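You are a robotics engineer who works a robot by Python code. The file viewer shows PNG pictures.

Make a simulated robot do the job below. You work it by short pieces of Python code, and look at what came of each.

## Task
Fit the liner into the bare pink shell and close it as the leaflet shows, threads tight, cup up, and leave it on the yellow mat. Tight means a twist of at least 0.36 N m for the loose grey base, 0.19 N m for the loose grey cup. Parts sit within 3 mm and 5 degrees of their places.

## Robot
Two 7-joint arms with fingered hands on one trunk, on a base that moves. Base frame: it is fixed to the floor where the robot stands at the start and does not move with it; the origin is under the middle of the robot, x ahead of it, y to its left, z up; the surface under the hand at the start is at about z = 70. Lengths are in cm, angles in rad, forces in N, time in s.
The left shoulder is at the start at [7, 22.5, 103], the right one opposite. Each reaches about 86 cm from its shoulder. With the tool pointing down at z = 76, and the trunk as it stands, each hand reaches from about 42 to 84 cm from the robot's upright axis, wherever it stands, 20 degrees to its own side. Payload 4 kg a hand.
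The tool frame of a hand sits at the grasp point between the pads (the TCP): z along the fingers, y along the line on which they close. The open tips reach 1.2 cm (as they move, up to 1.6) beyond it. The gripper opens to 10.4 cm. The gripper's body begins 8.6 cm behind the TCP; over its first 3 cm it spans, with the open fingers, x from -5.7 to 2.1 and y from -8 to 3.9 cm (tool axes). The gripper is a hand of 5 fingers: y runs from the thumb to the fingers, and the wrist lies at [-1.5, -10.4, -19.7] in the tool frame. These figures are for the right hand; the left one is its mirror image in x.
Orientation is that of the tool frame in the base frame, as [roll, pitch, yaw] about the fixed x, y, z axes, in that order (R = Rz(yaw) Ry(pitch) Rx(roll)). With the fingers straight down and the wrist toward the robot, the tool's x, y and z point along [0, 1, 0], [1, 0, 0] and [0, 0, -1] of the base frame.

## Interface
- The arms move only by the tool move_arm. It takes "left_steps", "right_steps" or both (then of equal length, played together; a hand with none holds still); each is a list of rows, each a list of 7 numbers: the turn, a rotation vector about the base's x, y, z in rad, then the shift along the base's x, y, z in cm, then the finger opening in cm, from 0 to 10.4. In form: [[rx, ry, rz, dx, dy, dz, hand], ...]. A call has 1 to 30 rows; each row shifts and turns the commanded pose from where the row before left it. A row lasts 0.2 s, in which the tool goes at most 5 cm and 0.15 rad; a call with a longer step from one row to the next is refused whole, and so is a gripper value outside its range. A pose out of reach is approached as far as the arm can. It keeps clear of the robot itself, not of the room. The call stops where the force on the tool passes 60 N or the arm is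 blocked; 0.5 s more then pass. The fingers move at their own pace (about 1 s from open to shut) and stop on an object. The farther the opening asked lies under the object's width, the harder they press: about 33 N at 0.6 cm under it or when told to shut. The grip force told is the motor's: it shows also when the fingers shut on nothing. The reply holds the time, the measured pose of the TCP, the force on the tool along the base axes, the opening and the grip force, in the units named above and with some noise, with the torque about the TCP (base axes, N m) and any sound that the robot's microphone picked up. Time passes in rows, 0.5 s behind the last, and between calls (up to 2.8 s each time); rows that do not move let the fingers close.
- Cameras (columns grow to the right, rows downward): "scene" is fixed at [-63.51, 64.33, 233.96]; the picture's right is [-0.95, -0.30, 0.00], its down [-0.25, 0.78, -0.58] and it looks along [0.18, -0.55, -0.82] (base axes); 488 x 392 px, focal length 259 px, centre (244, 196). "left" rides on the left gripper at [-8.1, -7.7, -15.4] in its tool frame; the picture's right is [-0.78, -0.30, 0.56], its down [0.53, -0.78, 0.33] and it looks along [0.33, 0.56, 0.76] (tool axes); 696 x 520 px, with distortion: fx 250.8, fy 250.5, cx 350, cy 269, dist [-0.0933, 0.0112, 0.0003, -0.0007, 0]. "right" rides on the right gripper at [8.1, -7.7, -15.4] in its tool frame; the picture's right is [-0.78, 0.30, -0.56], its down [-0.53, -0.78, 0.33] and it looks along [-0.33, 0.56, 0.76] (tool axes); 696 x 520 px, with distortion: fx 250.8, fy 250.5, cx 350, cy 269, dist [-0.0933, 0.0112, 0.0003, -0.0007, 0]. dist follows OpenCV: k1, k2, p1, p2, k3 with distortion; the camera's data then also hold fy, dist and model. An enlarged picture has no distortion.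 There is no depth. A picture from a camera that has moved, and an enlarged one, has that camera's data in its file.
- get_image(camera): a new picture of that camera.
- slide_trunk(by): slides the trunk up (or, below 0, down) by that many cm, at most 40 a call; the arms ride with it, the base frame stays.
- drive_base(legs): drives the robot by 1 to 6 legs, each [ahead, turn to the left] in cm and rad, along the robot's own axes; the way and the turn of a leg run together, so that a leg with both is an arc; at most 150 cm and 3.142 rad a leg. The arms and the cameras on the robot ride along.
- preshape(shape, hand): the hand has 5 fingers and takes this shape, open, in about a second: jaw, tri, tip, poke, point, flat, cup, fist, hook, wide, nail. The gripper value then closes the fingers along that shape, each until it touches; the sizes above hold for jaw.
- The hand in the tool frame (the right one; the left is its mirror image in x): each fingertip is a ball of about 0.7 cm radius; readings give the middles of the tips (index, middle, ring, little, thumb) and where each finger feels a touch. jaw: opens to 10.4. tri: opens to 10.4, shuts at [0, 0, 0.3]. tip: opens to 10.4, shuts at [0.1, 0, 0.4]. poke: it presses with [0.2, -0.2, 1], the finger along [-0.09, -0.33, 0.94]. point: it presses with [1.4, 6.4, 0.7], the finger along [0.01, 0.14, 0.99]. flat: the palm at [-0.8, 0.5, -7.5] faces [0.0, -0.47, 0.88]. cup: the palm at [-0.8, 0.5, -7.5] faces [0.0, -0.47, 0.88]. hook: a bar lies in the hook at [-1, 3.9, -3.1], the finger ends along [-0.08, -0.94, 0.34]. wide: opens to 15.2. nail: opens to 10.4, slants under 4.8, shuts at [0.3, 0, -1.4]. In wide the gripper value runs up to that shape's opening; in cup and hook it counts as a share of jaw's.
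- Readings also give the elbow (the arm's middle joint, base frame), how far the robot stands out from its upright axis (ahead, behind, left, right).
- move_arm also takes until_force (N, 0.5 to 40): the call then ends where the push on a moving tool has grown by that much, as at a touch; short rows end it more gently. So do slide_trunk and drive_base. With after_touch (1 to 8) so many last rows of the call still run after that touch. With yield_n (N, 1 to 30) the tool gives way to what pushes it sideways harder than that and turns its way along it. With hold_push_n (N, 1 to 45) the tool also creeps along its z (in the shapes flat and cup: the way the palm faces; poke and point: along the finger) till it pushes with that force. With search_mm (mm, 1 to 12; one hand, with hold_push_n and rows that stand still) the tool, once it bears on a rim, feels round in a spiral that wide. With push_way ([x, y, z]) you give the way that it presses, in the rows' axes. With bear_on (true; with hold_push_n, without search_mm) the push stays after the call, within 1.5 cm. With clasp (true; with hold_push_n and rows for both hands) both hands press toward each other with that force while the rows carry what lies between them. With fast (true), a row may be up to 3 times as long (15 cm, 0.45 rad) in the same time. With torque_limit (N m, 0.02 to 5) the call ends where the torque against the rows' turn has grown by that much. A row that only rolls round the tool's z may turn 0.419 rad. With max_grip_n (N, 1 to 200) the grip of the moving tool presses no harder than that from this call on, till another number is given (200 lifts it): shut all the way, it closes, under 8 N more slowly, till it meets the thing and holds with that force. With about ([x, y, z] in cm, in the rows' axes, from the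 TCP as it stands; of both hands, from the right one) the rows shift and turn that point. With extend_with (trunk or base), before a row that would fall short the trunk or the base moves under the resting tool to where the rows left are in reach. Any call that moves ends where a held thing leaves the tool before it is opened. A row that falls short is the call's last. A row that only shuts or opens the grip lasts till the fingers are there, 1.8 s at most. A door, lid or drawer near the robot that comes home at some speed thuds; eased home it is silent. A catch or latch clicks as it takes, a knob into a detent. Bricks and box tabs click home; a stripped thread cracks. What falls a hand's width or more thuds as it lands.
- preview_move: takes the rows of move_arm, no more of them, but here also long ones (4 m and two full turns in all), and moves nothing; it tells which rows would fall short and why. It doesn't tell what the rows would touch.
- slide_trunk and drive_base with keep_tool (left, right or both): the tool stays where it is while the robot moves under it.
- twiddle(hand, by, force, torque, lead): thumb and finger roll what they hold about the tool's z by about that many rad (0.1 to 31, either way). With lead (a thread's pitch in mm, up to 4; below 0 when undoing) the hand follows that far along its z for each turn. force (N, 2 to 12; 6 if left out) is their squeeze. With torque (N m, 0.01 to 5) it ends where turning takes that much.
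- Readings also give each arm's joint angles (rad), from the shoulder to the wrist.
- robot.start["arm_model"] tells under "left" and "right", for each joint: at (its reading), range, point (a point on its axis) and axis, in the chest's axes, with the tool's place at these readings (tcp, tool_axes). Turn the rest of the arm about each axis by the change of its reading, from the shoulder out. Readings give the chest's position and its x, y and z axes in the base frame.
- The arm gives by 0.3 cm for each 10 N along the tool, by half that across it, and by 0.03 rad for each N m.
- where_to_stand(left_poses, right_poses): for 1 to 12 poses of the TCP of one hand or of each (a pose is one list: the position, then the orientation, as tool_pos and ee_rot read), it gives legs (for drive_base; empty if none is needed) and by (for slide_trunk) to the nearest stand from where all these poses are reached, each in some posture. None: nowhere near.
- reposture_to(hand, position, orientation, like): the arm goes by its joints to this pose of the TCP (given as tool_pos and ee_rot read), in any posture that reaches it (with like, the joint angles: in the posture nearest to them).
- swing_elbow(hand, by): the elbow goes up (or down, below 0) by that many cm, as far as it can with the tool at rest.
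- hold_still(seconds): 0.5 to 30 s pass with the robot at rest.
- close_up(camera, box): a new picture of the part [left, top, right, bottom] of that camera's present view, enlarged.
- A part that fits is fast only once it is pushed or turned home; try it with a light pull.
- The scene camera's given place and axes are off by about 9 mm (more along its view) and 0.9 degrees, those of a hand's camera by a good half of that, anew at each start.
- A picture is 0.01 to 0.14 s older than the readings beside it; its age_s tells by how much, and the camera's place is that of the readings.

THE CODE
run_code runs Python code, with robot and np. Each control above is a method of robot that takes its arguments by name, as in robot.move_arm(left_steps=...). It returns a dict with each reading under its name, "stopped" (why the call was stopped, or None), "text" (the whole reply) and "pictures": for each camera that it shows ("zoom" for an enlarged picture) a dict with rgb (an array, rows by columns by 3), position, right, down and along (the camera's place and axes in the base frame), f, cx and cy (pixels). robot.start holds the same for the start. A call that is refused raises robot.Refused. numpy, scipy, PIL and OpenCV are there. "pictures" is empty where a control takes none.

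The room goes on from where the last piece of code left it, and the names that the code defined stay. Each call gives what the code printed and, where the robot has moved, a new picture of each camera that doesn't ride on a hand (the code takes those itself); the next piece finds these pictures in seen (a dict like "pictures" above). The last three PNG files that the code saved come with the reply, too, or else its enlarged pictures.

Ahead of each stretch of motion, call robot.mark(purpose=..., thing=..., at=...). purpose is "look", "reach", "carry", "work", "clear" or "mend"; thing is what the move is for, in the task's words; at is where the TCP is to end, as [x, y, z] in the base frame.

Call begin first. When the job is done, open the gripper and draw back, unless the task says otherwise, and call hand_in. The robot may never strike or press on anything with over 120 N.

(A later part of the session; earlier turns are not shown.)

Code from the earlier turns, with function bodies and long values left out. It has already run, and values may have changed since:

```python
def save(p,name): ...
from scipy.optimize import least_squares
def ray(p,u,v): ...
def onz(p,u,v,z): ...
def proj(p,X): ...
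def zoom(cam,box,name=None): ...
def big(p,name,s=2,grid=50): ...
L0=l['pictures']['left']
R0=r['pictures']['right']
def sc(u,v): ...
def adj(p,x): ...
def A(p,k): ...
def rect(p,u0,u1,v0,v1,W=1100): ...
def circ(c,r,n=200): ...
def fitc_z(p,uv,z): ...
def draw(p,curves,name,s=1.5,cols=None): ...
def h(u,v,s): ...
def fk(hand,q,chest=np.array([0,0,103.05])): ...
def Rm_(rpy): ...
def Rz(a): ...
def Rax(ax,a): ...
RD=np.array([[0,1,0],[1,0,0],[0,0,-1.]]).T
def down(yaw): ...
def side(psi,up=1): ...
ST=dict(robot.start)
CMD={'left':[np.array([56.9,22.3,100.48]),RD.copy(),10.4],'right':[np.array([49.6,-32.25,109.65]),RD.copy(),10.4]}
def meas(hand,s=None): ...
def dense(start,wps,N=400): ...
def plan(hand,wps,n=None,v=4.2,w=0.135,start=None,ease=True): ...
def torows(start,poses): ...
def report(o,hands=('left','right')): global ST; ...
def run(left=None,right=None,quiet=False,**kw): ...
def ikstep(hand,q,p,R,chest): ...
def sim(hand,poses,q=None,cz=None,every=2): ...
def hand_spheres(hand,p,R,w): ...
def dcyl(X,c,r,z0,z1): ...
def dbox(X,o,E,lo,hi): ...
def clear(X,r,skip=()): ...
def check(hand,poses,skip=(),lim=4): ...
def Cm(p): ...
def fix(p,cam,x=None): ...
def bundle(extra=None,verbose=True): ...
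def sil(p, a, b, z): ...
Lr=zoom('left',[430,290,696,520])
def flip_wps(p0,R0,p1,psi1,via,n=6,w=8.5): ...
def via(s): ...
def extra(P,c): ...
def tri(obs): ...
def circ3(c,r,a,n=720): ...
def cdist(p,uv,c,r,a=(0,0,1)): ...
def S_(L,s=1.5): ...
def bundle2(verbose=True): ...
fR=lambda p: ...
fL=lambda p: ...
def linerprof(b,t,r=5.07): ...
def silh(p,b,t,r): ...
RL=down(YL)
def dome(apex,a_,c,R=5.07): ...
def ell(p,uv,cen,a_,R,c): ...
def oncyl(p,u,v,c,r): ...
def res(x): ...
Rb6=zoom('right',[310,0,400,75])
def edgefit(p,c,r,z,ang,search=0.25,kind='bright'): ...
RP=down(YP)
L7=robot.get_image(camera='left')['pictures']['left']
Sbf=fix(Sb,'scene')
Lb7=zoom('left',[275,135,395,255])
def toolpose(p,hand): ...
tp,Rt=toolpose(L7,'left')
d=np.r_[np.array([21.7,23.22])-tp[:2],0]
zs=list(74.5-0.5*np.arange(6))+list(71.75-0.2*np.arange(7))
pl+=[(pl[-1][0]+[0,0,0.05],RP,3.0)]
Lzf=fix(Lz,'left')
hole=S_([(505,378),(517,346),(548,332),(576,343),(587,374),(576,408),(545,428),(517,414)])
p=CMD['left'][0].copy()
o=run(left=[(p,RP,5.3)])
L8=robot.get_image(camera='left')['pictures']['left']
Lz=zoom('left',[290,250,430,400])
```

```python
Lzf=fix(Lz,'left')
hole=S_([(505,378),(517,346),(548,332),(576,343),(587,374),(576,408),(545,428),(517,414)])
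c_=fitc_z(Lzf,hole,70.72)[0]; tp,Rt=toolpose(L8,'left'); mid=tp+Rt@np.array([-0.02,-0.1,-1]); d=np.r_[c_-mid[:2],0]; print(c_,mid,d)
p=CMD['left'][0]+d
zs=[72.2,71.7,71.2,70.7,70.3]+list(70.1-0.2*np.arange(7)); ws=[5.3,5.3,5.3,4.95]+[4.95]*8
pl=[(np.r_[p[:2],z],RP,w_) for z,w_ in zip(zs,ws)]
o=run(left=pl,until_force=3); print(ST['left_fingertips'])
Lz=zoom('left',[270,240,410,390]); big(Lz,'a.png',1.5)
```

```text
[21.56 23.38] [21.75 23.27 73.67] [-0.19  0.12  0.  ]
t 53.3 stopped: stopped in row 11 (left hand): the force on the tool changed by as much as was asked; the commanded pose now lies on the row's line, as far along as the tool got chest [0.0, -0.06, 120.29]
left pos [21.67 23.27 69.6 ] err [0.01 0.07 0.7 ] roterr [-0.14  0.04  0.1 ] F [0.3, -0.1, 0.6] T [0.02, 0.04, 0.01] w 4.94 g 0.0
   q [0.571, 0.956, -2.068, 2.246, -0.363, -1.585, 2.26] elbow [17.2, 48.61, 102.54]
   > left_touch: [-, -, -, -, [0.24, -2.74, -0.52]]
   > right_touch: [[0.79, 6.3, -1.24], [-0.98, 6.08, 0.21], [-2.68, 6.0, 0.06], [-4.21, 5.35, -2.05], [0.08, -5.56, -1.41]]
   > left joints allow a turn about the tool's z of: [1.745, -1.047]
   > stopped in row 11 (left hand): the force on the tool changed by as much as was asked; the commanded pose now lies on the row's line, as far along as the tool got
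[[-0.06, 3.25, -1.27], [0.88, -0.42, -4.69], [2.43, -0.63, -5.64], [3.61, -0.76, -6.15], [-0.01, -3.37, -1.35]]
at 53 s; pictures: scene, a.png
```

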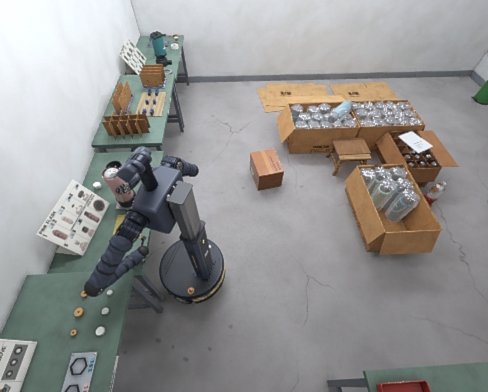

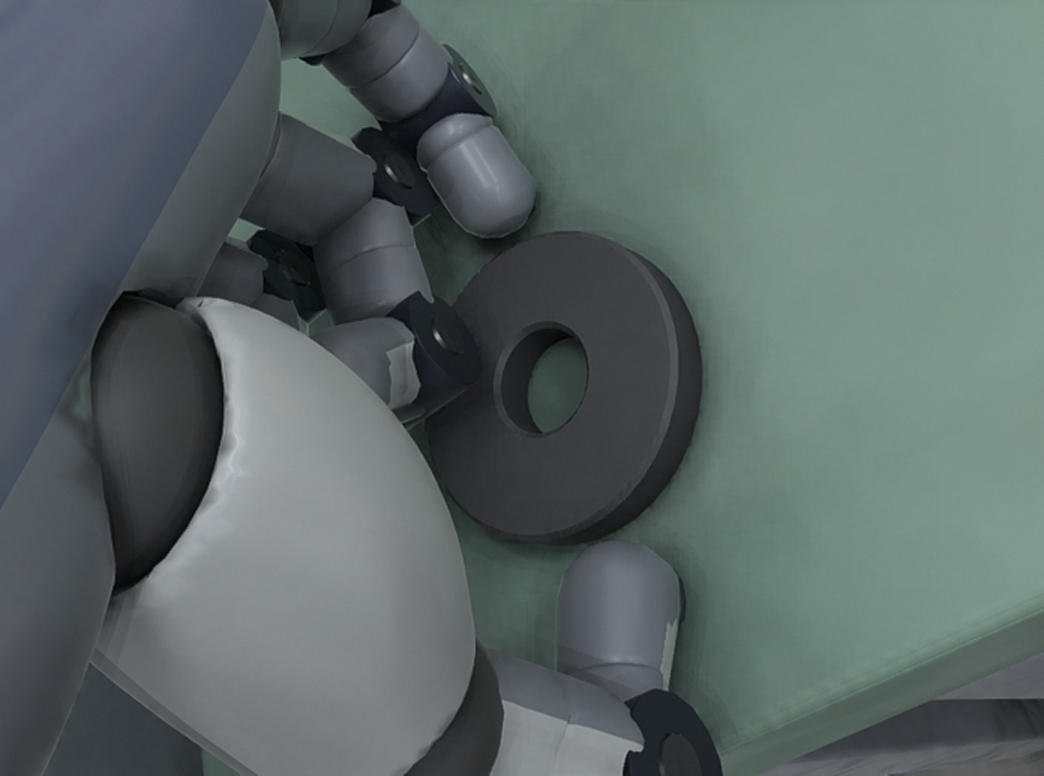

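```python
CMD['left'][0]=np.r_[p[:2],69.58]; CMD['left'][1]=RP
p=CMD['left'][0].copy()
o=run(left=[(p,RP,4.95)]*2+[(p,RP,0.0)],hold_push_n=3,max_grip_n=5); print(ST['left_fingertips'])
Lz=zoom('left',[270,240,410,390]); big(Lz,'a.png',1.5)
CMD['left'][0][2]=ST['left_tool_pos'][2]-0.09
if all(x is not None and x!='-' for x in (ST['left_touch'][0],ST['left_touch'][4])) and ST['left_width']>3.5:
    p=CMD['left'][0].copy()
    o=run(left=[(p+[0,0,z],RP,0.0) for z in(0.8,1.6,2.4)]); print(ST['left_fingertips'])
    Lz=zoom('left',[270,240,410,390]); big(Lz,'b.png',1.5)
```

```text
t 54.4 stopped: None chest [0.01, -0.06, 120.29]
left pos [21.73 23.27 69.32] err [ 0.07  0.07 -0.26] roterr [-0.09 -0.07  0.1 ] F [1.4, -0.4, 0.6] T [0.01, 0.02, 0.01] w 4.03 g 4.5
   q [0.569, 0.955, -2.066, 2.243, -0.367, -1.583, 2.262] elbow [16.93, 48.18, 102.61]
   > left_mean force: [0.14, 0.22, 1.63]
   > left_touch: [[-0.24, 2.02, -1.21], -, -, -, [-0.1, -2.2, -1.24]]
   > right_mean force: [-0.87, 0.79, -0.96]
   > right_touch: [[0.84, 6.32, -1.27], [-0.96, 6.05, 0.09], [-2.68, 5.95, -0.04], [-4.24, 5.28, -2.12], [0.11, -5.61, -1.4]]
   > left joints allow a turn about the tool's z of: [1.745, -1.047]
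[[-0.15, 2.56, -1.27], [0.88, -0.42, -4.69], [2.43, -0.63, -5.64], [3.61, -0.76, -6.15], [-0.11, -2.87, -1.49]]
t 55.5 stopped: None chest [0.01, -0.05, 120.29]
left pos [21.74 23.33 71.73] err [0.08 0.13 0.1 ] roterr [-0.09  0.06 -0.08] F [0.3, -0.9, -0.1] T [0.01, 0.03, -0.01] w 3.98 g 5.2
   q [0.581, 0.991, -2.054, 2.327, -0.361, -1.62, 2.222] elbow [17.05, 48.93, 103.5]
   > left_touch: [[-0.18, 2.16, -1.4], -, -, -, [-0.04, -2.17, -1.19]]
   > right_touch: [[0.83, 6.24, -1.32], [-1.07, 6.06, 0.2], [-2.68, 6.0, 0.08], [-4.26, 5.23, -2.1], [0.13, -5.59, -1.43]]
   > left joints allow a turn about the tool's z of: [1.571, -0.873]
[[-0.23, 2.62, -1.43], [0.92, -0.26, -5.59], [2.51, -0.56, -6.3], [3.73, -0.59, -6.89], [-0.11, -2.75, -1.48]]
at 56 s; pictures: scene, a.png, b.png
```

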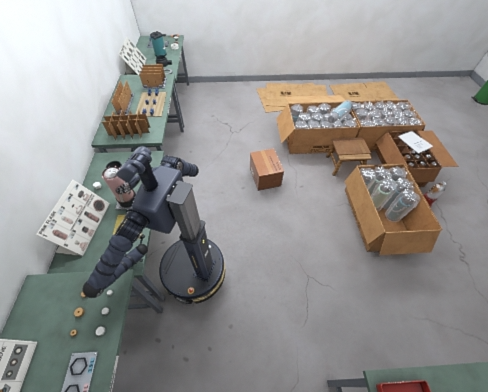

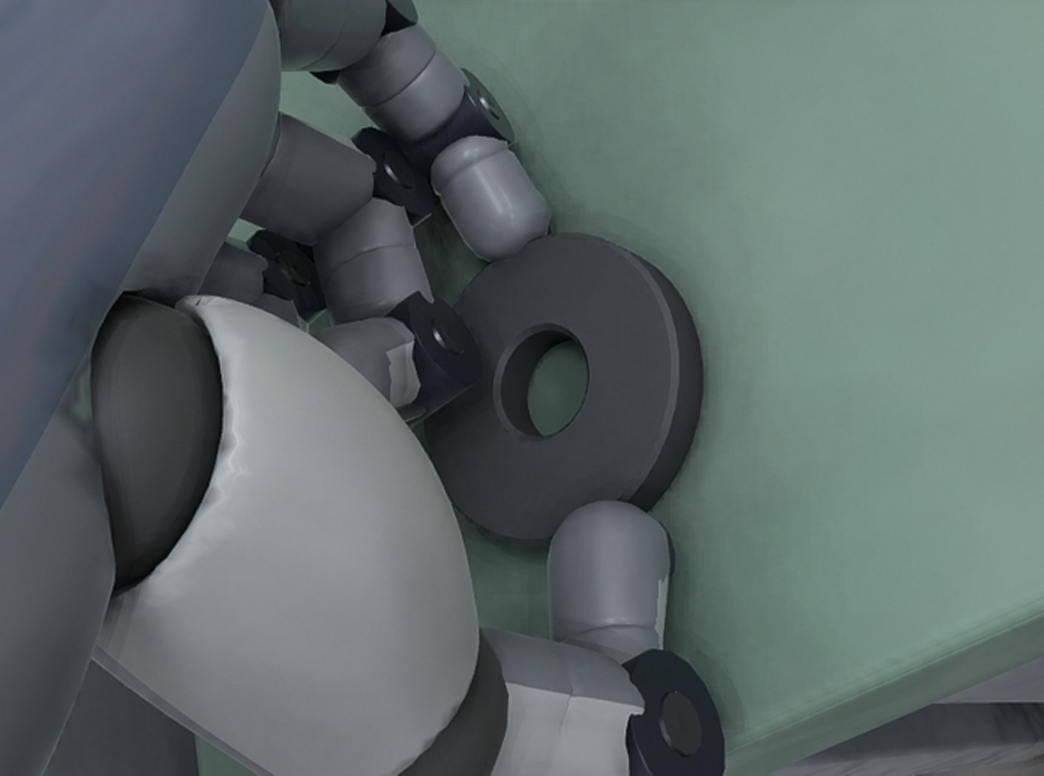

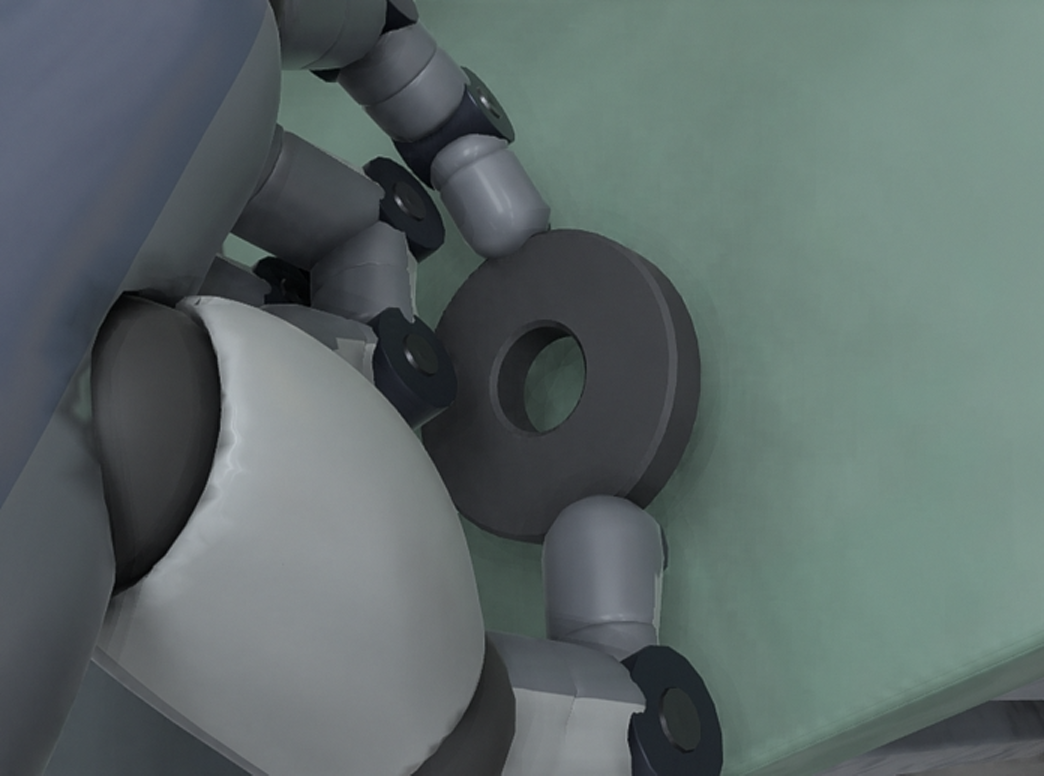

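```python
robot.mark(purpose='carry',thing='black pad',at=[53.7,-18.7,102.8])
hov=np.array([53.85,-18.7,107.3])
pl=plan('left',[(np.array([25.5,20,75.5]),RP,0),(np.array([33,14,80.]),down(12),0),(np.array([42.5,4,93.]),down(-8),0),(np.array([48.5,-8.5,106.5]),down(-28),0),(hov,RL,0)],v=4.0)
check('left',[(p_,R_,4.4) for p_,R_,w_ in pl])
t=robot.preview_move(left_steps=torows(CMD['left'],pl))['text']; print(t)
assert 'every row is in reach' in t
o=run(left=pl); print(ST['left_fingertips'])
L9=robot.get_image(camera='left')['pictures']['left']
Lz=zoom('left',[290,240,480,430]); big(Lz,'a.png',1.5)
Z=zoom('scene',[95,150,135,190]); big(Z,'c.png',2)
```

```text
left 19 rows; clearance {'table': (1.7, 0)}
every row is in reach
left fingertips at the last pose, as now bent (base frame): [[55.7, -20.3, 108.8], [54.1, -17.7, 113.0], [54.9, -16.2, 113.7], [55.6, -15.3, 114.3], [51.6, -17.0, 108.9]]
t 59.9 stopped: None chest [0.05, 0.01, 120.11]
left pos [ 53.94 -18.59 107.43] err [0.09 0.11 0.13] roterr [-0.01 -0.02  0.31] F [-0.4, -0.1, 0.3] T [0.03, 0.02, 0.04] w 3.78 g 4.9
   q [1.574, -0.059, -1.356, 1.358, 1.089, -1.304, 0.77] elbow [39.72, 18.46, 120.64]
   > left_touch: [[-0.23, 2.21, -1.4], -, -, -, [-0.01, -2.16, -1.22]]
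   > right_touch: [[0.81, 6.26, -1.27], [-1.09, 6.11, 0.17], [-2.72, 6.01, 0.06], [-4.32, 5.28, -2.05], [0.12, -5.58, -1.45]]
   > left joints allow a turn about the tool's z of: [1.396, -1.047]
[[-0.23, 2.62, -1.43], [0.92, -0.26, -5.59], [2.53, -0.58, -6.38], [3.73, -0.59, -6.89], [-0.11, -2.75, -1.48]]
at 60 s; pictures: scene, a.png, c.png
```

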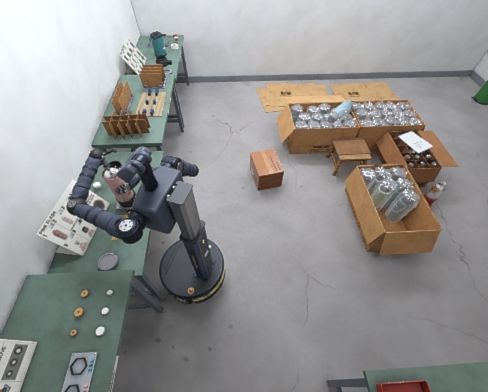

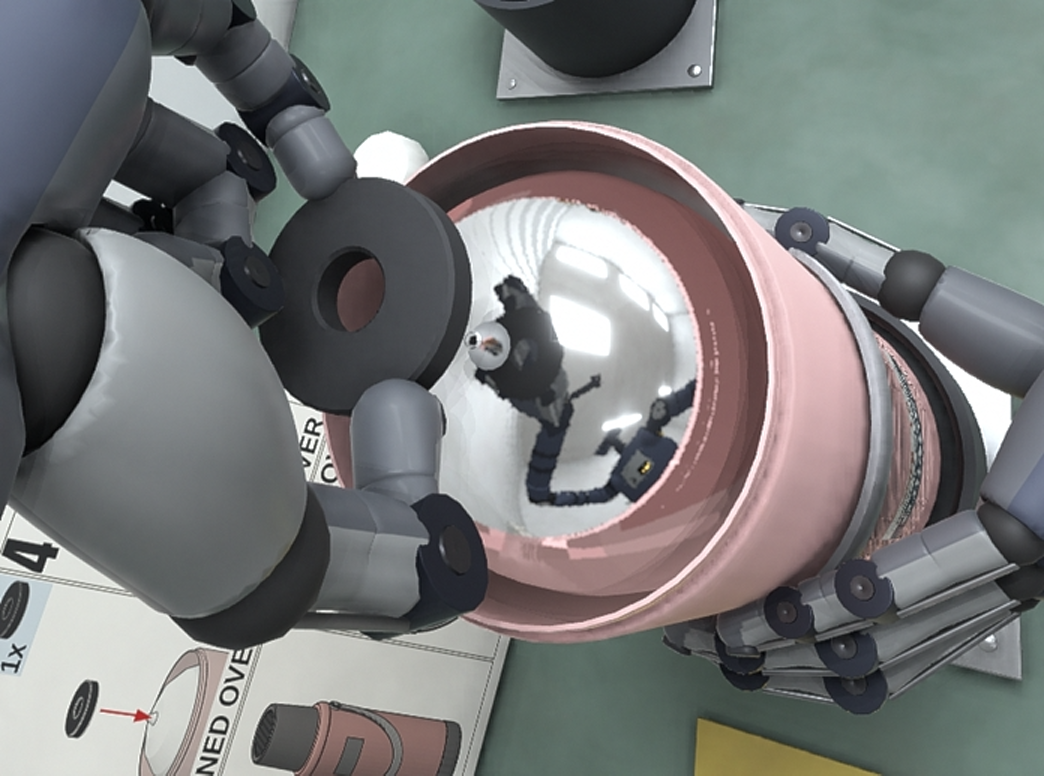

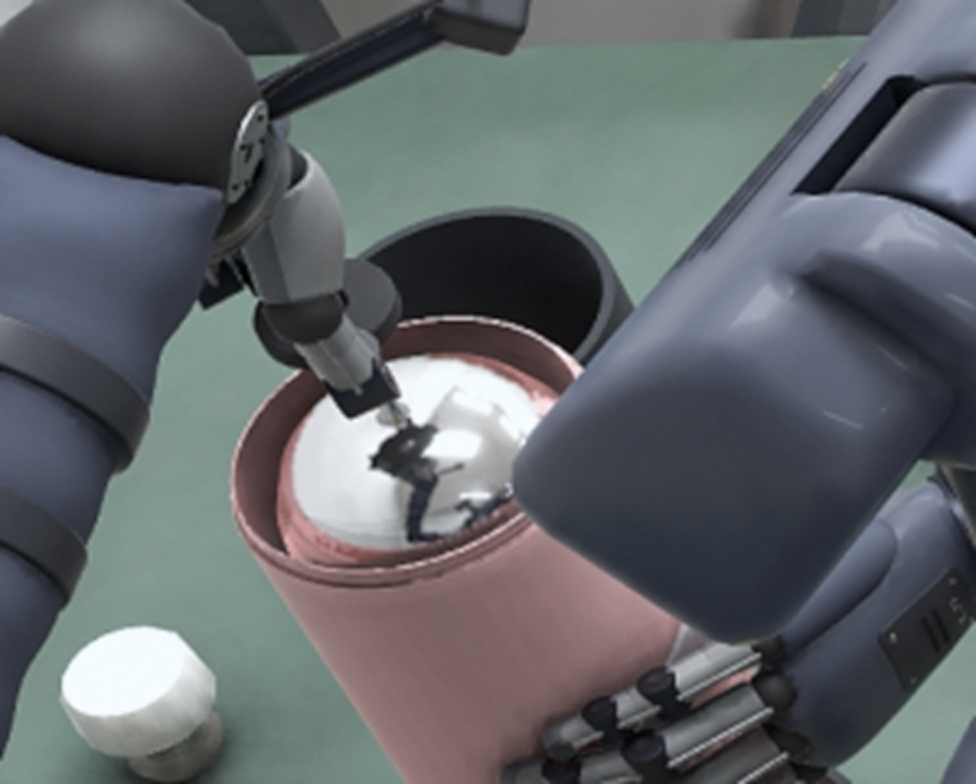

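```python
Lzf=fix(Lz,'left'); tp,Rt=toolpose(L9,'left'); print('tool',tp)
rim9=S_([(420,181),(480,140),(550,125),(620,135),(690,185),(745,265),(767,360),(760,440),(725,525),(670,583),(600,615),(530,620),(480,608)])
from scipy.optimize import brentq
zr=brentq(lambda z: fitc_z(Lzf,rim9,z)[1]-5.63,99,105); cr=fitc_z(Lzf,rim9,zr); print('rim',zr,cr)
hole=S_([(318,295),(329,262),(352,250),(376,260),(385,288),(375,319),(350,333),(327,321)])
for dz_ in(1.3,1.4,1.5): print('hole',dz_,fitc_z(Lzf,hole,tp[2]+dz_))
Zs=fix(Z,'scene')
rimS=S_([(236,480),(246,430),(285,382),(410,324),(460,318),(520,331),(570,364),(480,537),(420,561),(350,568),(290,555),(250,522)],2)
cs=fitc_z(Zs,rimS,zr); print('scene rim',cs)
# pip top, relative to the rim centre in each view
Z43=dict(Zs)
for hh in(1.8,2.0,2.2,2.4):
    print(hh,'L',onz(Lzf,*sc(473,341),zr+hh)[:2]-cr[0],'S',onz(Zs,*h(383,311+98.5,2),zr+hh)[:2]-cs[0])
for hh in(1.2,1.4,1.6,1.8): print('base',hh,onz(Lzf,*sc(488,346),zr+hh))
```

```text
tool [ 54.03 -18.75 107.39]
rim 101.83431727520264 (array([ 53.77, -18.63]), np.float64(5.62999999999979), np.float64(0.059826699563568744))
hole 1.3 (array([ 53.9 , -18.75]), np.float64(0.7634660807309417), np.float64(0.021793743025537143))
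hole 1.4 (array([ 53.83, -18.77]), np.float64(0.7580982816706872), np.float64(0.02164051495646461))
hole 1.5 (array([ 53.75, -18.78]), np.float64(0.7527304826073187), np.float64(0.02148728688738617))
scene rim (array([ 54.06, -18.9 ]), np.float64(5.621197751797841), np.float64(0.04518446935818779))
1.8 L [0.25 0.11] S [0.04 0.19]
2.0 L [0.14 0.09] S [-0.14  0.32]
2.2 L [0.03 0.07] S [-0.33  0.45]
2.4 L [-0.08  0.05] S [-0.51  0.57]
base 1.2 [ 53.96 -18.52 103.03]
base 1.4 [ 53.85 -18.54 103.23]
base 1.6 [ 53.74 -18.56 103.43]
base 1.8 [ 53.63 -18.58 103.63]
at 60 s; pictures: none, as the robot has not moved
```

```python
p=CMD['left'][0]+[0.02,0.22,0]
zs=list(106.8-0.5*np.arange(8))+list(103.05-0.18*np.arange(7))
pl=[(np.r_[p[:2],z],RL,0.0) for z in zs]
o=run(left=pl,until_force=1.8); print(ST['left_fingertips'])
Lz=zoom('left',[270,240,430,400]); big(Lz,'a.png',1.5)
Z=zoom('scene',[95,150,135,190]); big(Z,'c.png',2)
```

```text
t 62.6 stopped: stopped in row 11 (left hand): the force on the tool changed by as much as was asked; the commanded pose now lies on the row's line, as far along as the tool got chest [0.04, -0.02, 120.27]
left pos [ 53.87 -18.33 103.05] err [-0.    0.15  1.08] roterr [ 0.05  0.15 -0.2 ] F [-1.9, -0.4, 1.1] T [0.04, 0.05, -0.03] w 3.74 g 4.9
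   q [1.576, -0.03, -1.496, 1.388, 1.105, -1.182, 0.827] elbow [39.82, 19.72, 120.83]
   > left_touch: [[-0.21, 2.06, -1.37], -, -, -, [-0.11, -2.17, -1.21]]
   > right_touch: [[0.91, 6.39, -1.28], [-1.13, 6.07, 0.13], [-2.74, 6.01, 0.0], [-4.32, 5.22, -2.17], [0.06, -5.66, -1.32]]
   > left joints allow a turn about the tool's z of: [1.396, -1.047]
   > stopped in row 11 (left hand): the force on the tool changed by as much as was asked; the commanded pose now lies on the row's line, as far along as the tool got
[[-0.23, 2.62, -1.43], [0.92, -0.26, -5.59], [2.52, -0.47, -6.42], [3.68, -0.63, -7.01], [-0.19, -2.78, -1.55]]
at 63 s; pictures: scene, a.png, c.png
```

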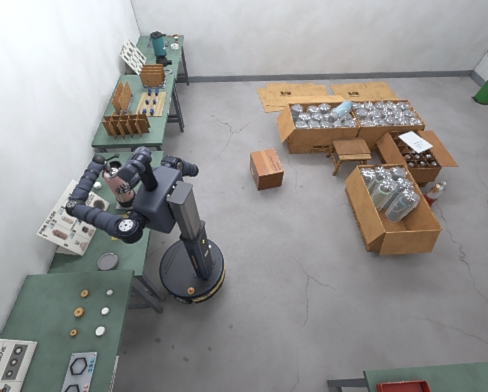

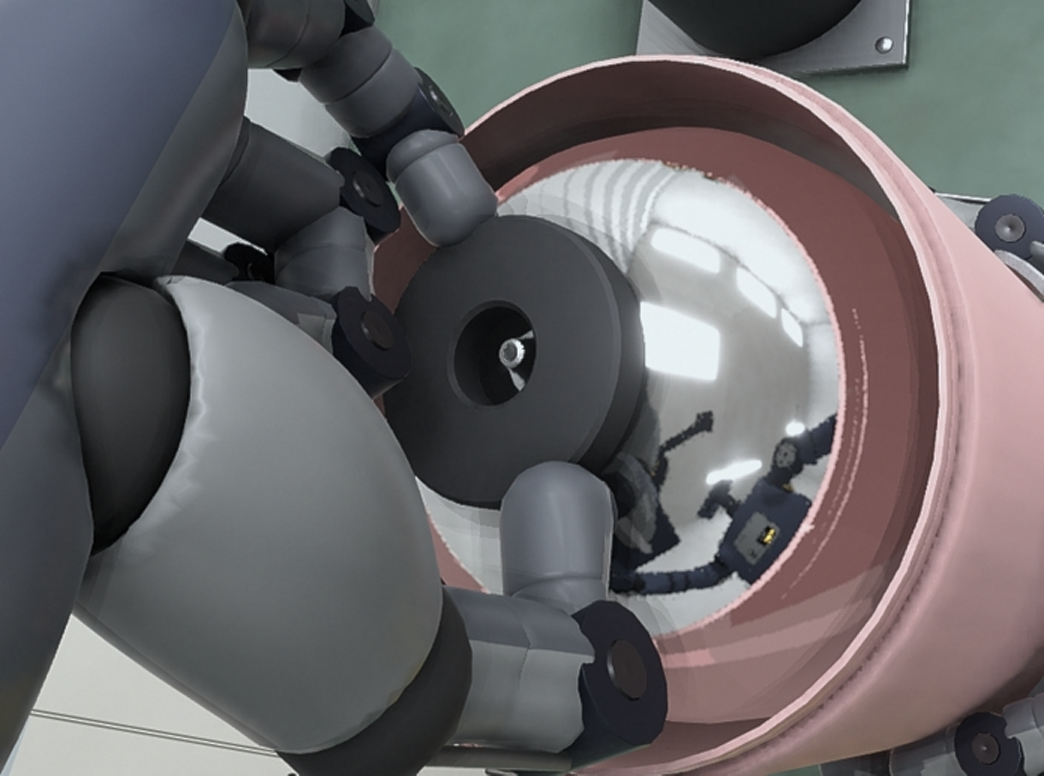

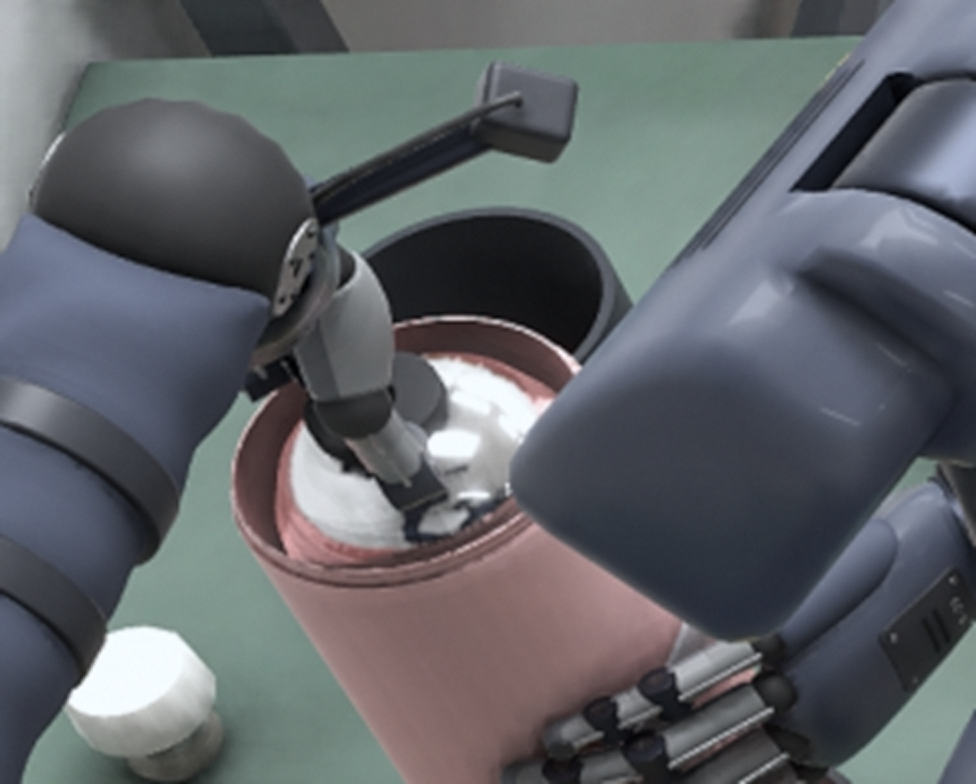

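```python
L10=robot.get_image(camera='left')['pictures']['left']; tp,Rt=toolpose(L10,'left'); print('tool',tp, L10['position']-Lz['position'])
Lzf=fix(Lz,'left')
rimA=S_([(470,135),(520,95),(590,67),(670,59),(750,70),(830,118),(895,210),(930,320),(938,420),(922,520),(875,620),(810,695),(740,742),(670,767)])
zr=brentq(lambda z: fitc_z(Lzf,rimA,z)[1]-5.63,99,105); cr=fitc_z(Lzf,rimA,zr); print('rim',zr,cr)
hole=S_([(455,360),(467,323),(496,306),(525,317),(536,348),(525,385),(494,405),(467,393)])
print('hole',fitc_z(Lzf,hole,tp[2]+1.38))
sA=S_([(500,185),(560,150),(620,132),(690,127),(750,138),(810,165),(380,255),(440,565)])
def res(x):
    ez=np.array([0,0,1.]); out=ell(Lzf,sA,x[:3],ez,5.1,4.14)
    o,d=ray(Lzf,*sc(512,353)); X=x[:3]+ez*4.72; out+=list((X-o)-((X-o)@d)*d)
    return out
so=least_squares(res,[53.8,-18.6,99.2]); print('equator',so.x,'apex',so.x[2]+4.14,np.round(so.fun,2))
for z in(103.6,103.8,104.0,104.2,104.4): print(z,onz(Lzf,*sc(512,353),z))
Lz2=zoom('left',[315,280,375,340]); Lz2e=dict(Lz2); Lz2e['rgb']=255*(np.asarray(Lz2['rgb'])/255.)**0.55; big(Lz2e,'a.png',1.5)
```

```text
tool [ 54.   -18.41 103.07] [0. 0. 0.]
rim 102.11808716948043 (array([ 53.55, -18.55]), np.float64(5.6300000000001535), np.float64(0.048103522153769576))
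hole (array([ 53.76, -18.44]), np.float64(0.7398130917356655), np.float64(0.011465433135711143))
equator [ 53.96 -18.5   99.58] apex 103.72303934467145 [-0.18 -0.17 -0.15 -0.07 -0.01  0.05  0.82 -0.32  0.24  0.05  0.18]
103.6 [ 54.1  -18.48 103.6 ]
103.8 [ 53.95 -18.5  103.8 ]
104.0 [ 53.8  -18.53 104.  ]
104.2 [ 53.66 -18.55 104.2 ]
104.4 [ 53.51 -18.57 104.4 ]
at 63 s; pictures: a.png
```

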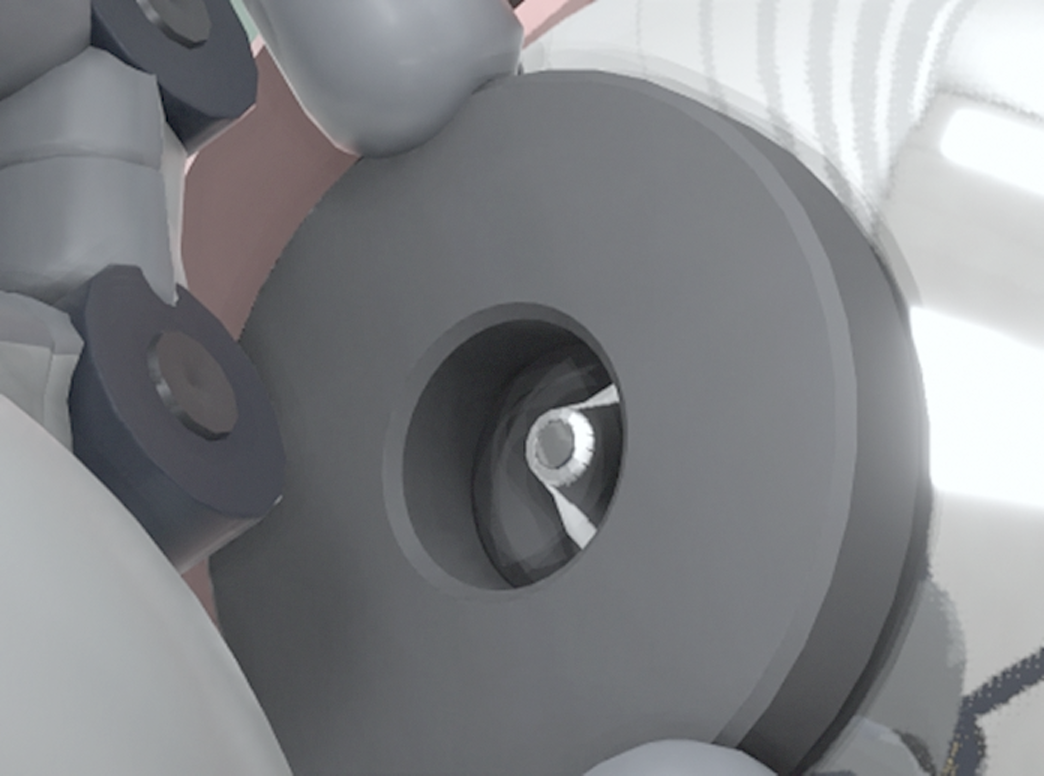

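```python
CMD['left'][0]=np.r_[p[:2],103.0]; CMD['left'][1]=RL
p=CMD['left'][0].copy()
o=run(left=[(p+[-0.05,-0.05,0],RL,0.0)]*5,hold_push_n=3); print(ST['left_fingertips'])
Lz2=zoom('left',[315,280,375,340]); Lz2e=dict(Lz2); Lz2e['rgb']=255*(np.asarray(Lz2['rgb'])/255.)**0.55; big(Lz2e,'a.png',1.5)
```

```text
t 63.9 stopped: None chest [0.03, -0.02, 120.26]
left pos [ 53.82 -18.35 103.  ] err [-0.    0.18  0.  ] roterr [0.01 0.11 0.02] F [-0.4, 0.1, 3.2] T [0.03, 0.06, -0.01] w 3.79 g 5.4
   q [1.574, -0.03, -1.497, 1.388, 1.105, -1.182, 0.829] elbow [39.82, 19.72, 120.83]
   > left_mean force: [-0.53, -0.19, 2.2]
   > left_touch: [[-0.27, 2.11, -1.41], -, -, -, [0.01, -2.11, -1.06]]
   > right_mean force: [0.31, 0.24, 0.15]
   > right_touch: [[0.89, 6.29, -1.35], [-1.1, 6.02, 0.22], [-2.72, 5.98, -0.04], [-4.24, 5.24, -2.09], [0.1, -5.59, -1.41]]
   > left joints allow a turn about the tool's z of: [1.396, -1.047]
[[-0.1, 2.59, -1.34], [0.92, -0.26, -5.59], [2.52, -0.47, -6.42], [3.68, -0.63, -7.01], [-0.16, -2.71, -1.45]]
at 64 s; pictures: scene, a.png
```

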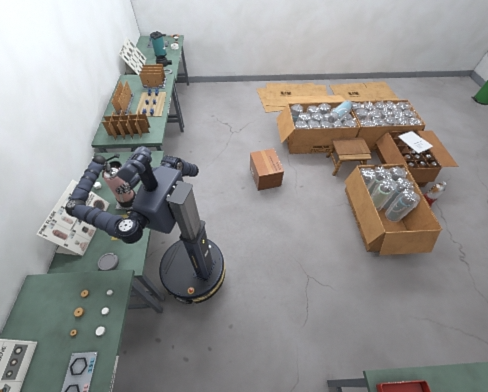

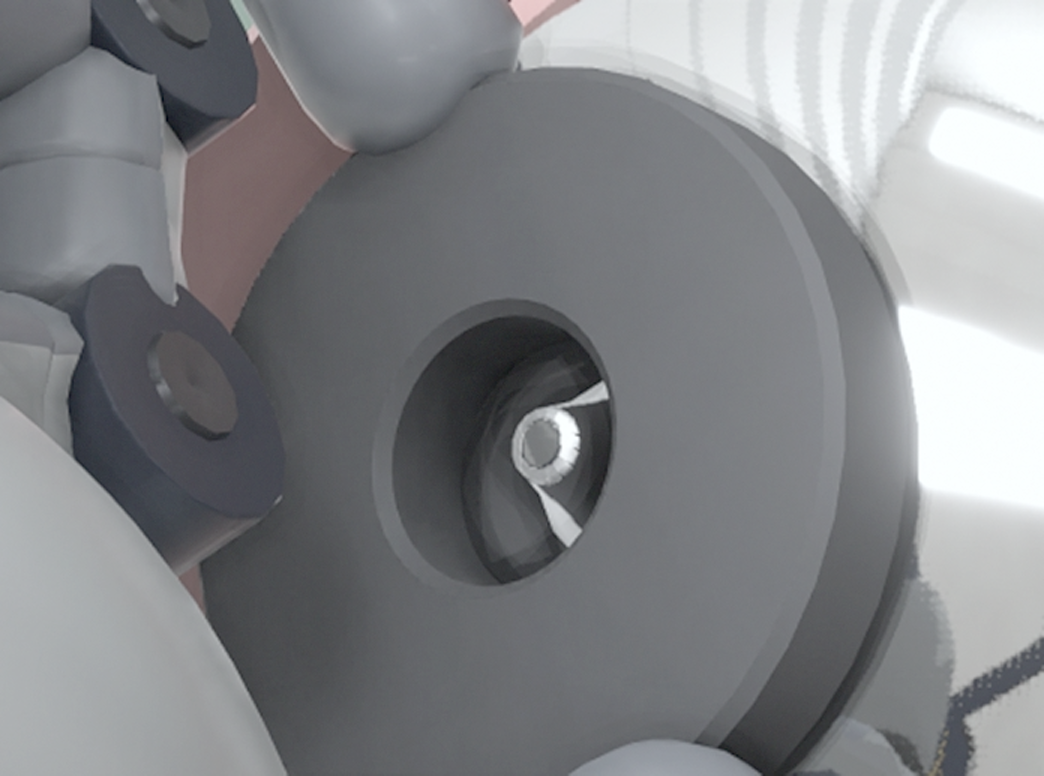

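```python
CMD['left'][0]=np.array([53.82,-18.5,102.92]); p=CMD['left'][0].copy()
robot.mark(purpose='clear',thing='black pad',at=[51.5,-13,109.0])
pl=[(p+[0,0,0.1],RL,5.2)]+plan('left',[(p+[0,0,2.5],RL,6.0),(np.array([51.5,-13,108.5]),down(-33),9.5)],start=[p+[0,0,0.1],RL,5.2],n=5)
o=run(left=pl); print(ST['left_fingertips'])
L11=robot.get_image(camera='left')['pictures']['left']; big(L11,'b.png',1.5)
uv=proj(fix(L11,'left'),[[53.7,-18.6,103.5]])[0]
Lz=zoom('left',[uv[0]-75,uv[1]-75,uv[0]+75,uv[1]+75]); big(Lz,'a.png',1.5)
Z=zoom('scene',[98,158,132,188]); big(Z,'c.png',2)
```

```text
t 66.2 stopped: None chest [0.07, -0.02, 120.22]
left pos [ 51.57 -12.91 108.35] err [ 0.07  0.09 -0.15] roterr [-0.24  0.26  0.12] F [0.1, 0.4, 0.7] T [0.01, 0.01, 0.0] w 9.34 g 0.0
   q [1.662, 0.124, -1.431, 1.618, 1.152, -1.328, 0.965] elbow [39.85, 24.6, 123.46]
   > right_touch: [[0.85, 6.26, -1.3], [-1.14, 6.08, 0.15], [-2.77, 6.03, -0.02], [-4.14, 5.35, -2.0], [0.02, -5.66, -1.4]]
   > left joints allow a turn about the tool's z of: [1.92, -1.571]
[[-0.02, 5.43, 0.41], [0.9, -0.41, -4.68], [2.43, -0.77, -5.56], [3.71, -0.78, -6.22], [0.02, -5.56, 0.3]]
at 66 s; pictures: scene, b.png, a.png, c.png
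```

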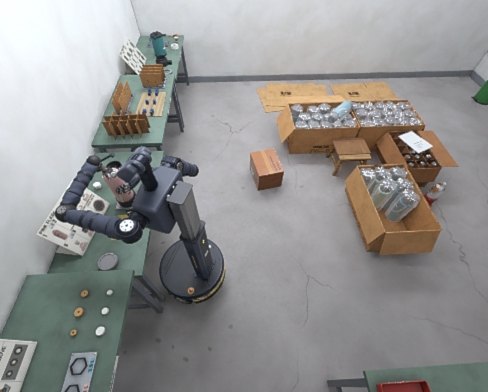

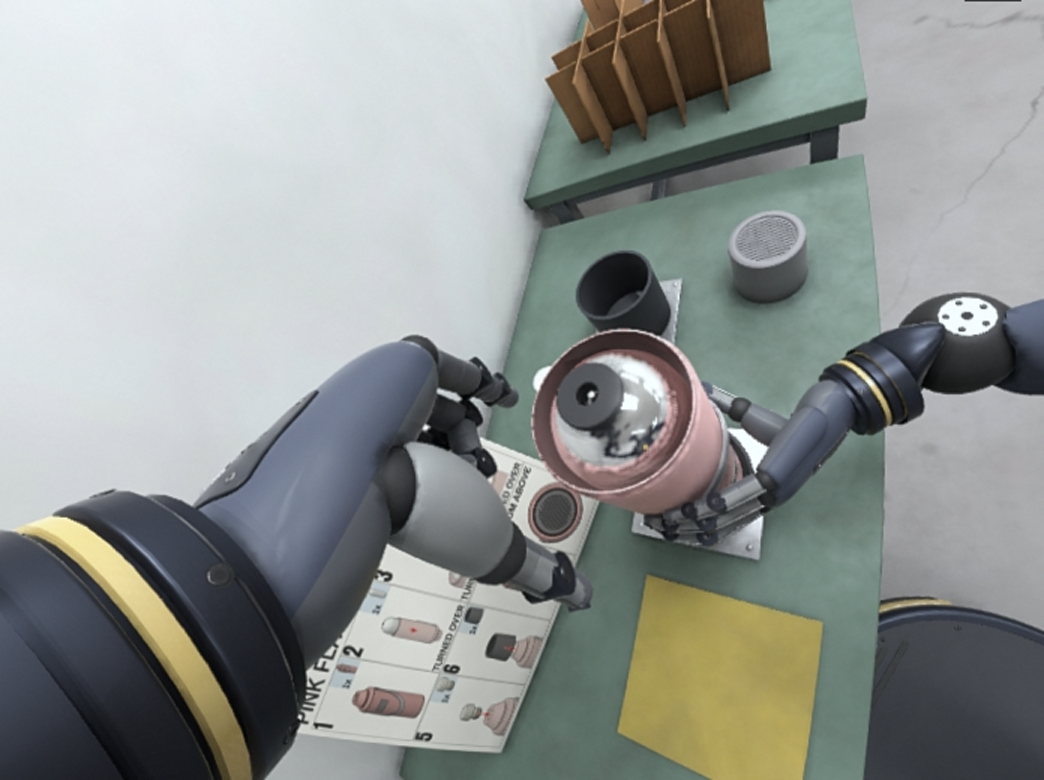

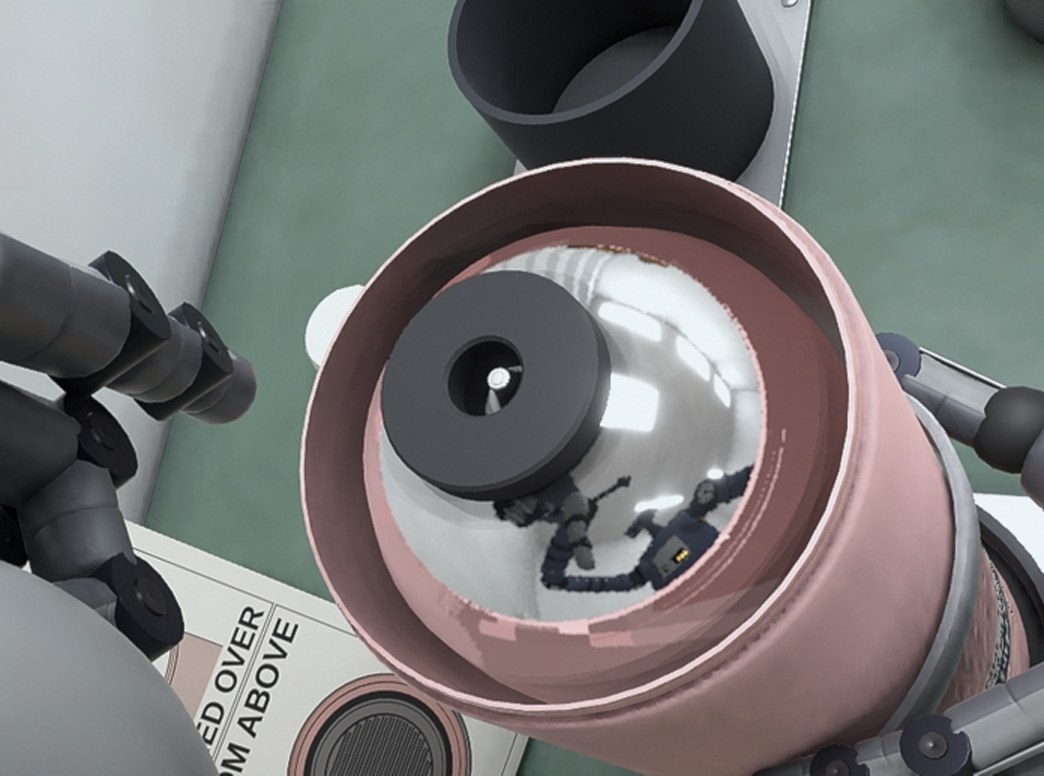

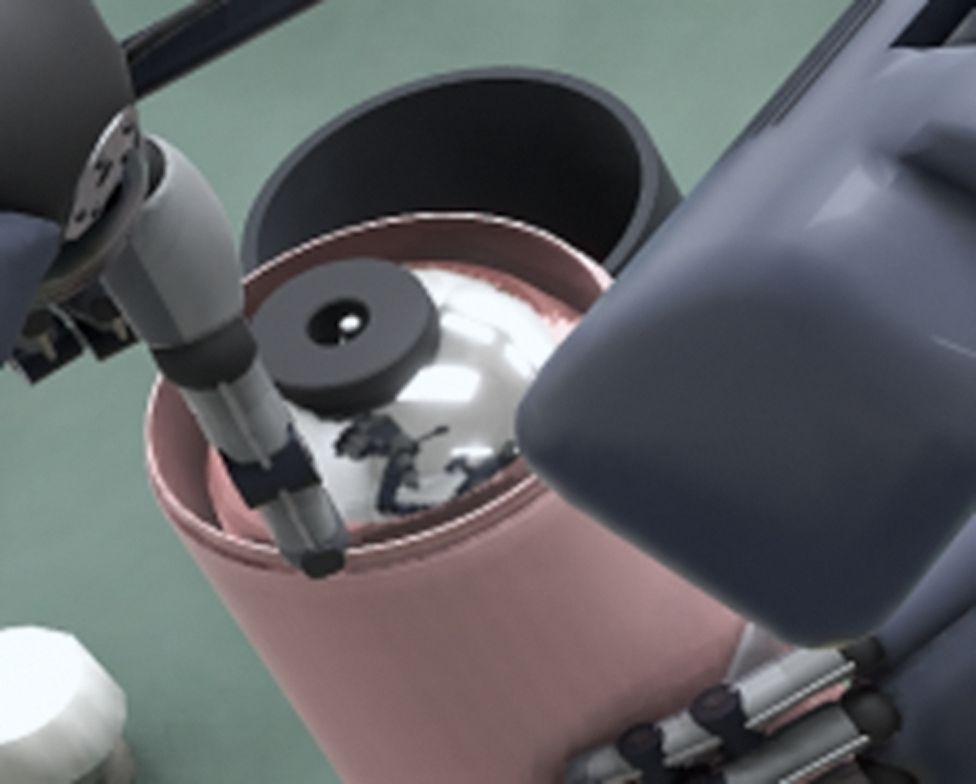

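```python
Lzf=fix(Lz,'left')
rimB=S_([(306,470),(322,370),(370,285),(440,215),(520,176),(610,163),(700,176),(780,225),(830,300),(850,400),(838,490),(795,585),(730,657),(650,697),(560,707),(470,697),(400,664),(345,605),(315,535)])
zr=brentq(lambda z: fitc_z(Lzf,rimB,z)[1]-5.63,99,105); cr=fitc_z(Lzf,rimB,zr); print('rim',zr,cr)
hole=S_([(448,380),(461,350),(490,339),(514,347),(524,372),(513,402),(484,417),(458,406)])
Zs=fix(Z,'scene')
rimS=S_([(150,430),(165,370),(250,285),(330,235),(440,214),(540,232),(605,282),(500,497),(420,535),(350,551),(260,543),(190,510)],2); cs=fitc_z(Zs,rimS,zr); print('scene rim',cs)
for hh in(2.1,2.3,2.5): print(hh,'hole L',fitc_z(Lzf,hole,zr+hh)[0]-cr[0],'S',onz(Zs,*h(337,322,2),zr+hh)[:2]-cs[0],'| pip L',onz(Lzf,*sc(497,378),zr+hh-0.2)[:2]-cr[0],'S',onz(Zs,*h(349,324,2),zr+hh-0.2)[:2]-cs[0])
# base
Lb7f=fix(Lb7,'left')
bt=S_([(225,500),(240,405),(300,285),(390,185),(480,127),(570,107),(640,135),(675,205),(675,290),(640,385),(560,500),(450,590),(350,625),(280,610),(238,560)])
bb=S_([(803,330),(797,420),(760,510),(700,600),(630,665),(560,707)])
Lrf=fix(Lr,'left')
bt2=S_([(139,470),(150,425),(180,403),(225,408),(280,440),(320,495),(333,550),(320,595),(285,617),(235,610),(185,570),(150,520)])
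btS=S_([(112,415),(135,330),(200,262),(280,224),(350,221),(415,255),(443,320),(430,400),(370,475),(280,522),(200,527),(135,490)],2)
for z in(73.0,73.2,73.4,73.6): print(z,fitc_z(Lb7f,bt,z),fitc_z(Sbf,btS,z))
print('foot',fitc_z(Lb7f,bb,70.1),[round(float(np.linalg.norm(onz(Lb7f,u,v,70.1)[:2]-fitc_z(Lb7f,bt,73.3)[0])),2) for u,v in bb])
Rb6f=fix(Rb6,'right'); BC=fitc_z(Lb7f,bt,73.3)[0]
draw(Rb6f,[circ([*BC,70.1],6.1),circ([*BC,72.8],6.1),circ([*BC,73.3],5.55)],'a.png')
```

```text
rim 102.25391832408411 (array([ 53.48, -18.51]), np.float64(5.630000000000234), np.float64(0.07070607525943451))
scene rim (array([ 53.57, -18.63]), np.float64(5.647662555227676), np.float64(0.0722472507609303))
2.1 hole L [0.34 0.04] S [0.42 0.05] | pip L [ 0.24 -0.06] S [ 0.27 -0.12]
2.3 hole L [0.21 0.07] S [0.24 0.17] | pip L [ 0.11 -0.03] S [0.09 0.01]
2.5 hole L [0.09 0.1 ] S [0.06 0.3 ] | pip L [-0.01 -0.  ] S [-0.09  0.14]
73.0 (array([38.15, 29.33]), np.float64(5.594107397068769), np.float64(0.023360585247607753)) (array([38.05, 28.96]), np.float64(5.628891925789295), np.float64(0.06514621983213849))
73.2 (array([37.91, 29.14]), np.float64(5.530268622557397), np.float64(0.023093999172615322)) (array([37.93, 29.  ]), np.float64(5.621888603206577), np.float64(0.06506516658070419))
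73.4 (array([37.68, 28.96]), np.float64(5.466429848046047), np.float64(0.022827413097620874)) (array([37.8 , 29.04]), np.float64(5.614885280623744), np.float64(0.06498411332927521))
73.6 (array([37.44, 28.77]), np.float64(5.4025910735346345), np.float64(0.022560827022627208)) (array([37.67, 29.09]), np.float64(5.607881958040715), np.float64(0.06490306007784528))
foot (array([37.58, 28.89]), np.float64(6.05282266522245), np.float64(0.015738518107740303)) [6.2, 6.3, 6.29, 6.34, 6.32, 6.29]
at 66 s; pictures: a.png
```

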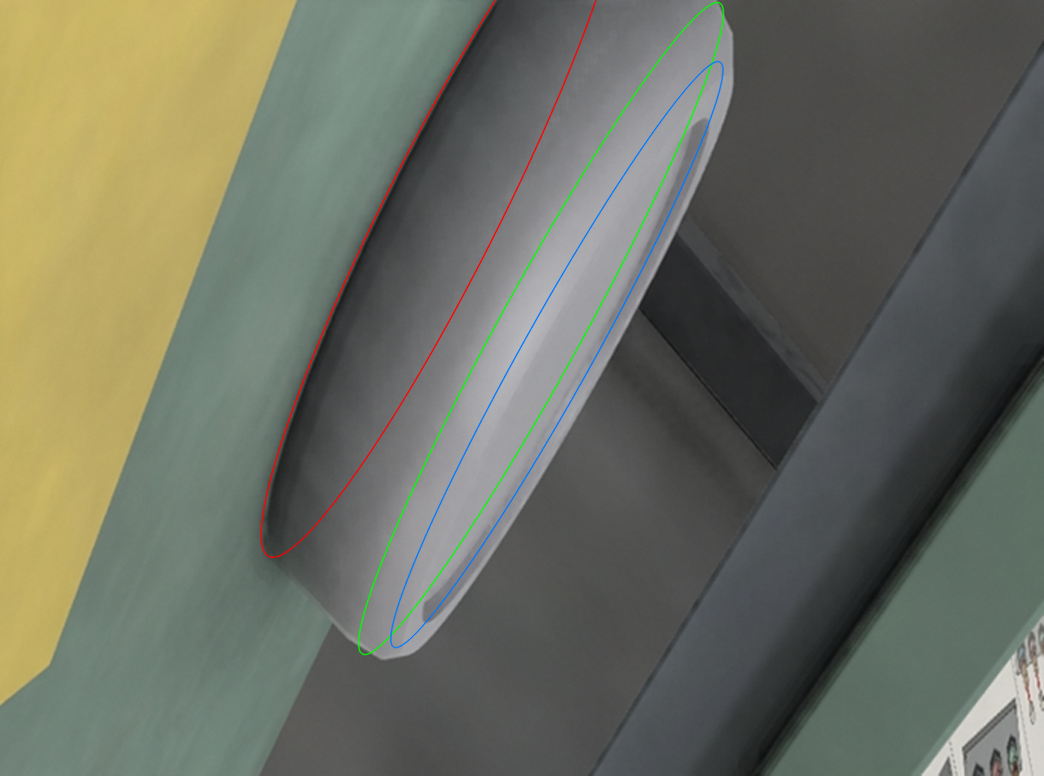

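```python
BC=np.array([37.68,28.95]); RB=down(15)
gB=np.r_[BC,72.1]-RB[:,0]*0.2
robot.mark(purpose='reach',thing='grey base',at=list(map(float,gB)))
o=robot.preshape(shape='wide',hand='left'); CMD['left'][2]=15.2
pl=plan('left',[(np.array([48.5,-3,105.]),down(-20),15.2),(np.array([42,17,89.]),down(3),15.2),(gB+[0.3,-1,6],RB,15.0),(gB,RB,14.2)])
check('left',pl); sim('left',pl,every=4)
t=robot.preview_move(left_steps=torows(CMD['left'],pl))['text']; print(t)
assert 'every row is in reach' in t
o=run(left=pl+[(gB,RB,10.0)],max_grip_n=20); print(ST['left_fingertips'])
L12=robot.get_image(camera='left')['pictures']['left']; big(L12,'b.png',1.5)
Z=zoom('scene',[85,240,135,285]); big(Z,'c.png',2)
```

```text
left 16 rows; clearance {'table': (1.0, 15)}
0 tcp [ 50.99 -11.26 108.05] q [ 1.66  0.17 -1.44  1.69  1.13 -1.35  1.02] elb [ 39.71  25.98 123.43] wr [ 42.79  -4.62 127.76] e 0.000
4 tcp [ 46.72   2.67 101.59] q [ 1.57  0.54 -1.53  2.15  0.96 -1.48  1.39] elb [ 36.36  37.67 120.21] wr [ 36.95   6.64 121.31] e 0.000
8 tcp [42.74 14.85 90.98] q [ 1.35  0.89 -1.72  2.37  0.59 -1.45  1.6 ] elb [ 28.73  46.84 114.96] wr [ 32.29  16.28 110.7 ] e 0.000
12 tcp [38.39 26.74 80.26] q [ 1.09  1.2  -1.89  2.32  0.18 -1.23  1.79] elb [ 18.96  52.51 113.21] wr [27.87 25.86 99.98] e 0.000
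15 tcp [37.73 28.76 72.1 ] q [ 0.94  1.12 -1.94  2.1  -0.01 -1.12  1.95] elb [ 19.49  51.39 110.1 ] wr [27.26 27.51 91.82] e 0.000
every row is in reach
left fingertips at the last pose, as now bent (base frame): [[45.7, 30.4, 73.3], [44.9, 31.9, 73.0], [44.3, 33.5, 73.2], [43.3, 35.2, 74.9], [29.7, 26.7, 73.5]]
t 71.8 stopped: None chest [0.06, 0.01, 120.31]
left pos [37.7  28.73 71.8 ] err [-0.03 -0.03 -0.3 ] roterr [-0.07  0.25 -0.09] F [-0.4, 0.9, -0.2] T [0.0, -0.01, 0.0] w 12.39 g 17.8
   q [0.911, 1.119, -1.916, 2.096, -0.003, -1.114, 1.936] elbow [19.48, 51.31, 109.96]
   > left_touch: [-, [0.8, 5.63, 0.2], -, -, [-0.05, -6.42, -0.87]]
   > right_touch: [[0.75, 6.25, -1.22], [-1.01, 6.17, 0.29], [-2.73, 6.02, -0.02], [-4.31, 5.3, -1.99], [0.08, -5.64, -1.39]]
   > left joints allow a turn about the tool's z of: [5.934, -1.745]
[[-0.55, 6.32, -0.12], [1.07, 6.27, 0.16], [2.72, 5.98, -0.03], [4.34, 5.82, -1.98], [0.02, -7.31, -0.76]]
at 72 s; pictures: scene, b.png, c.png
```

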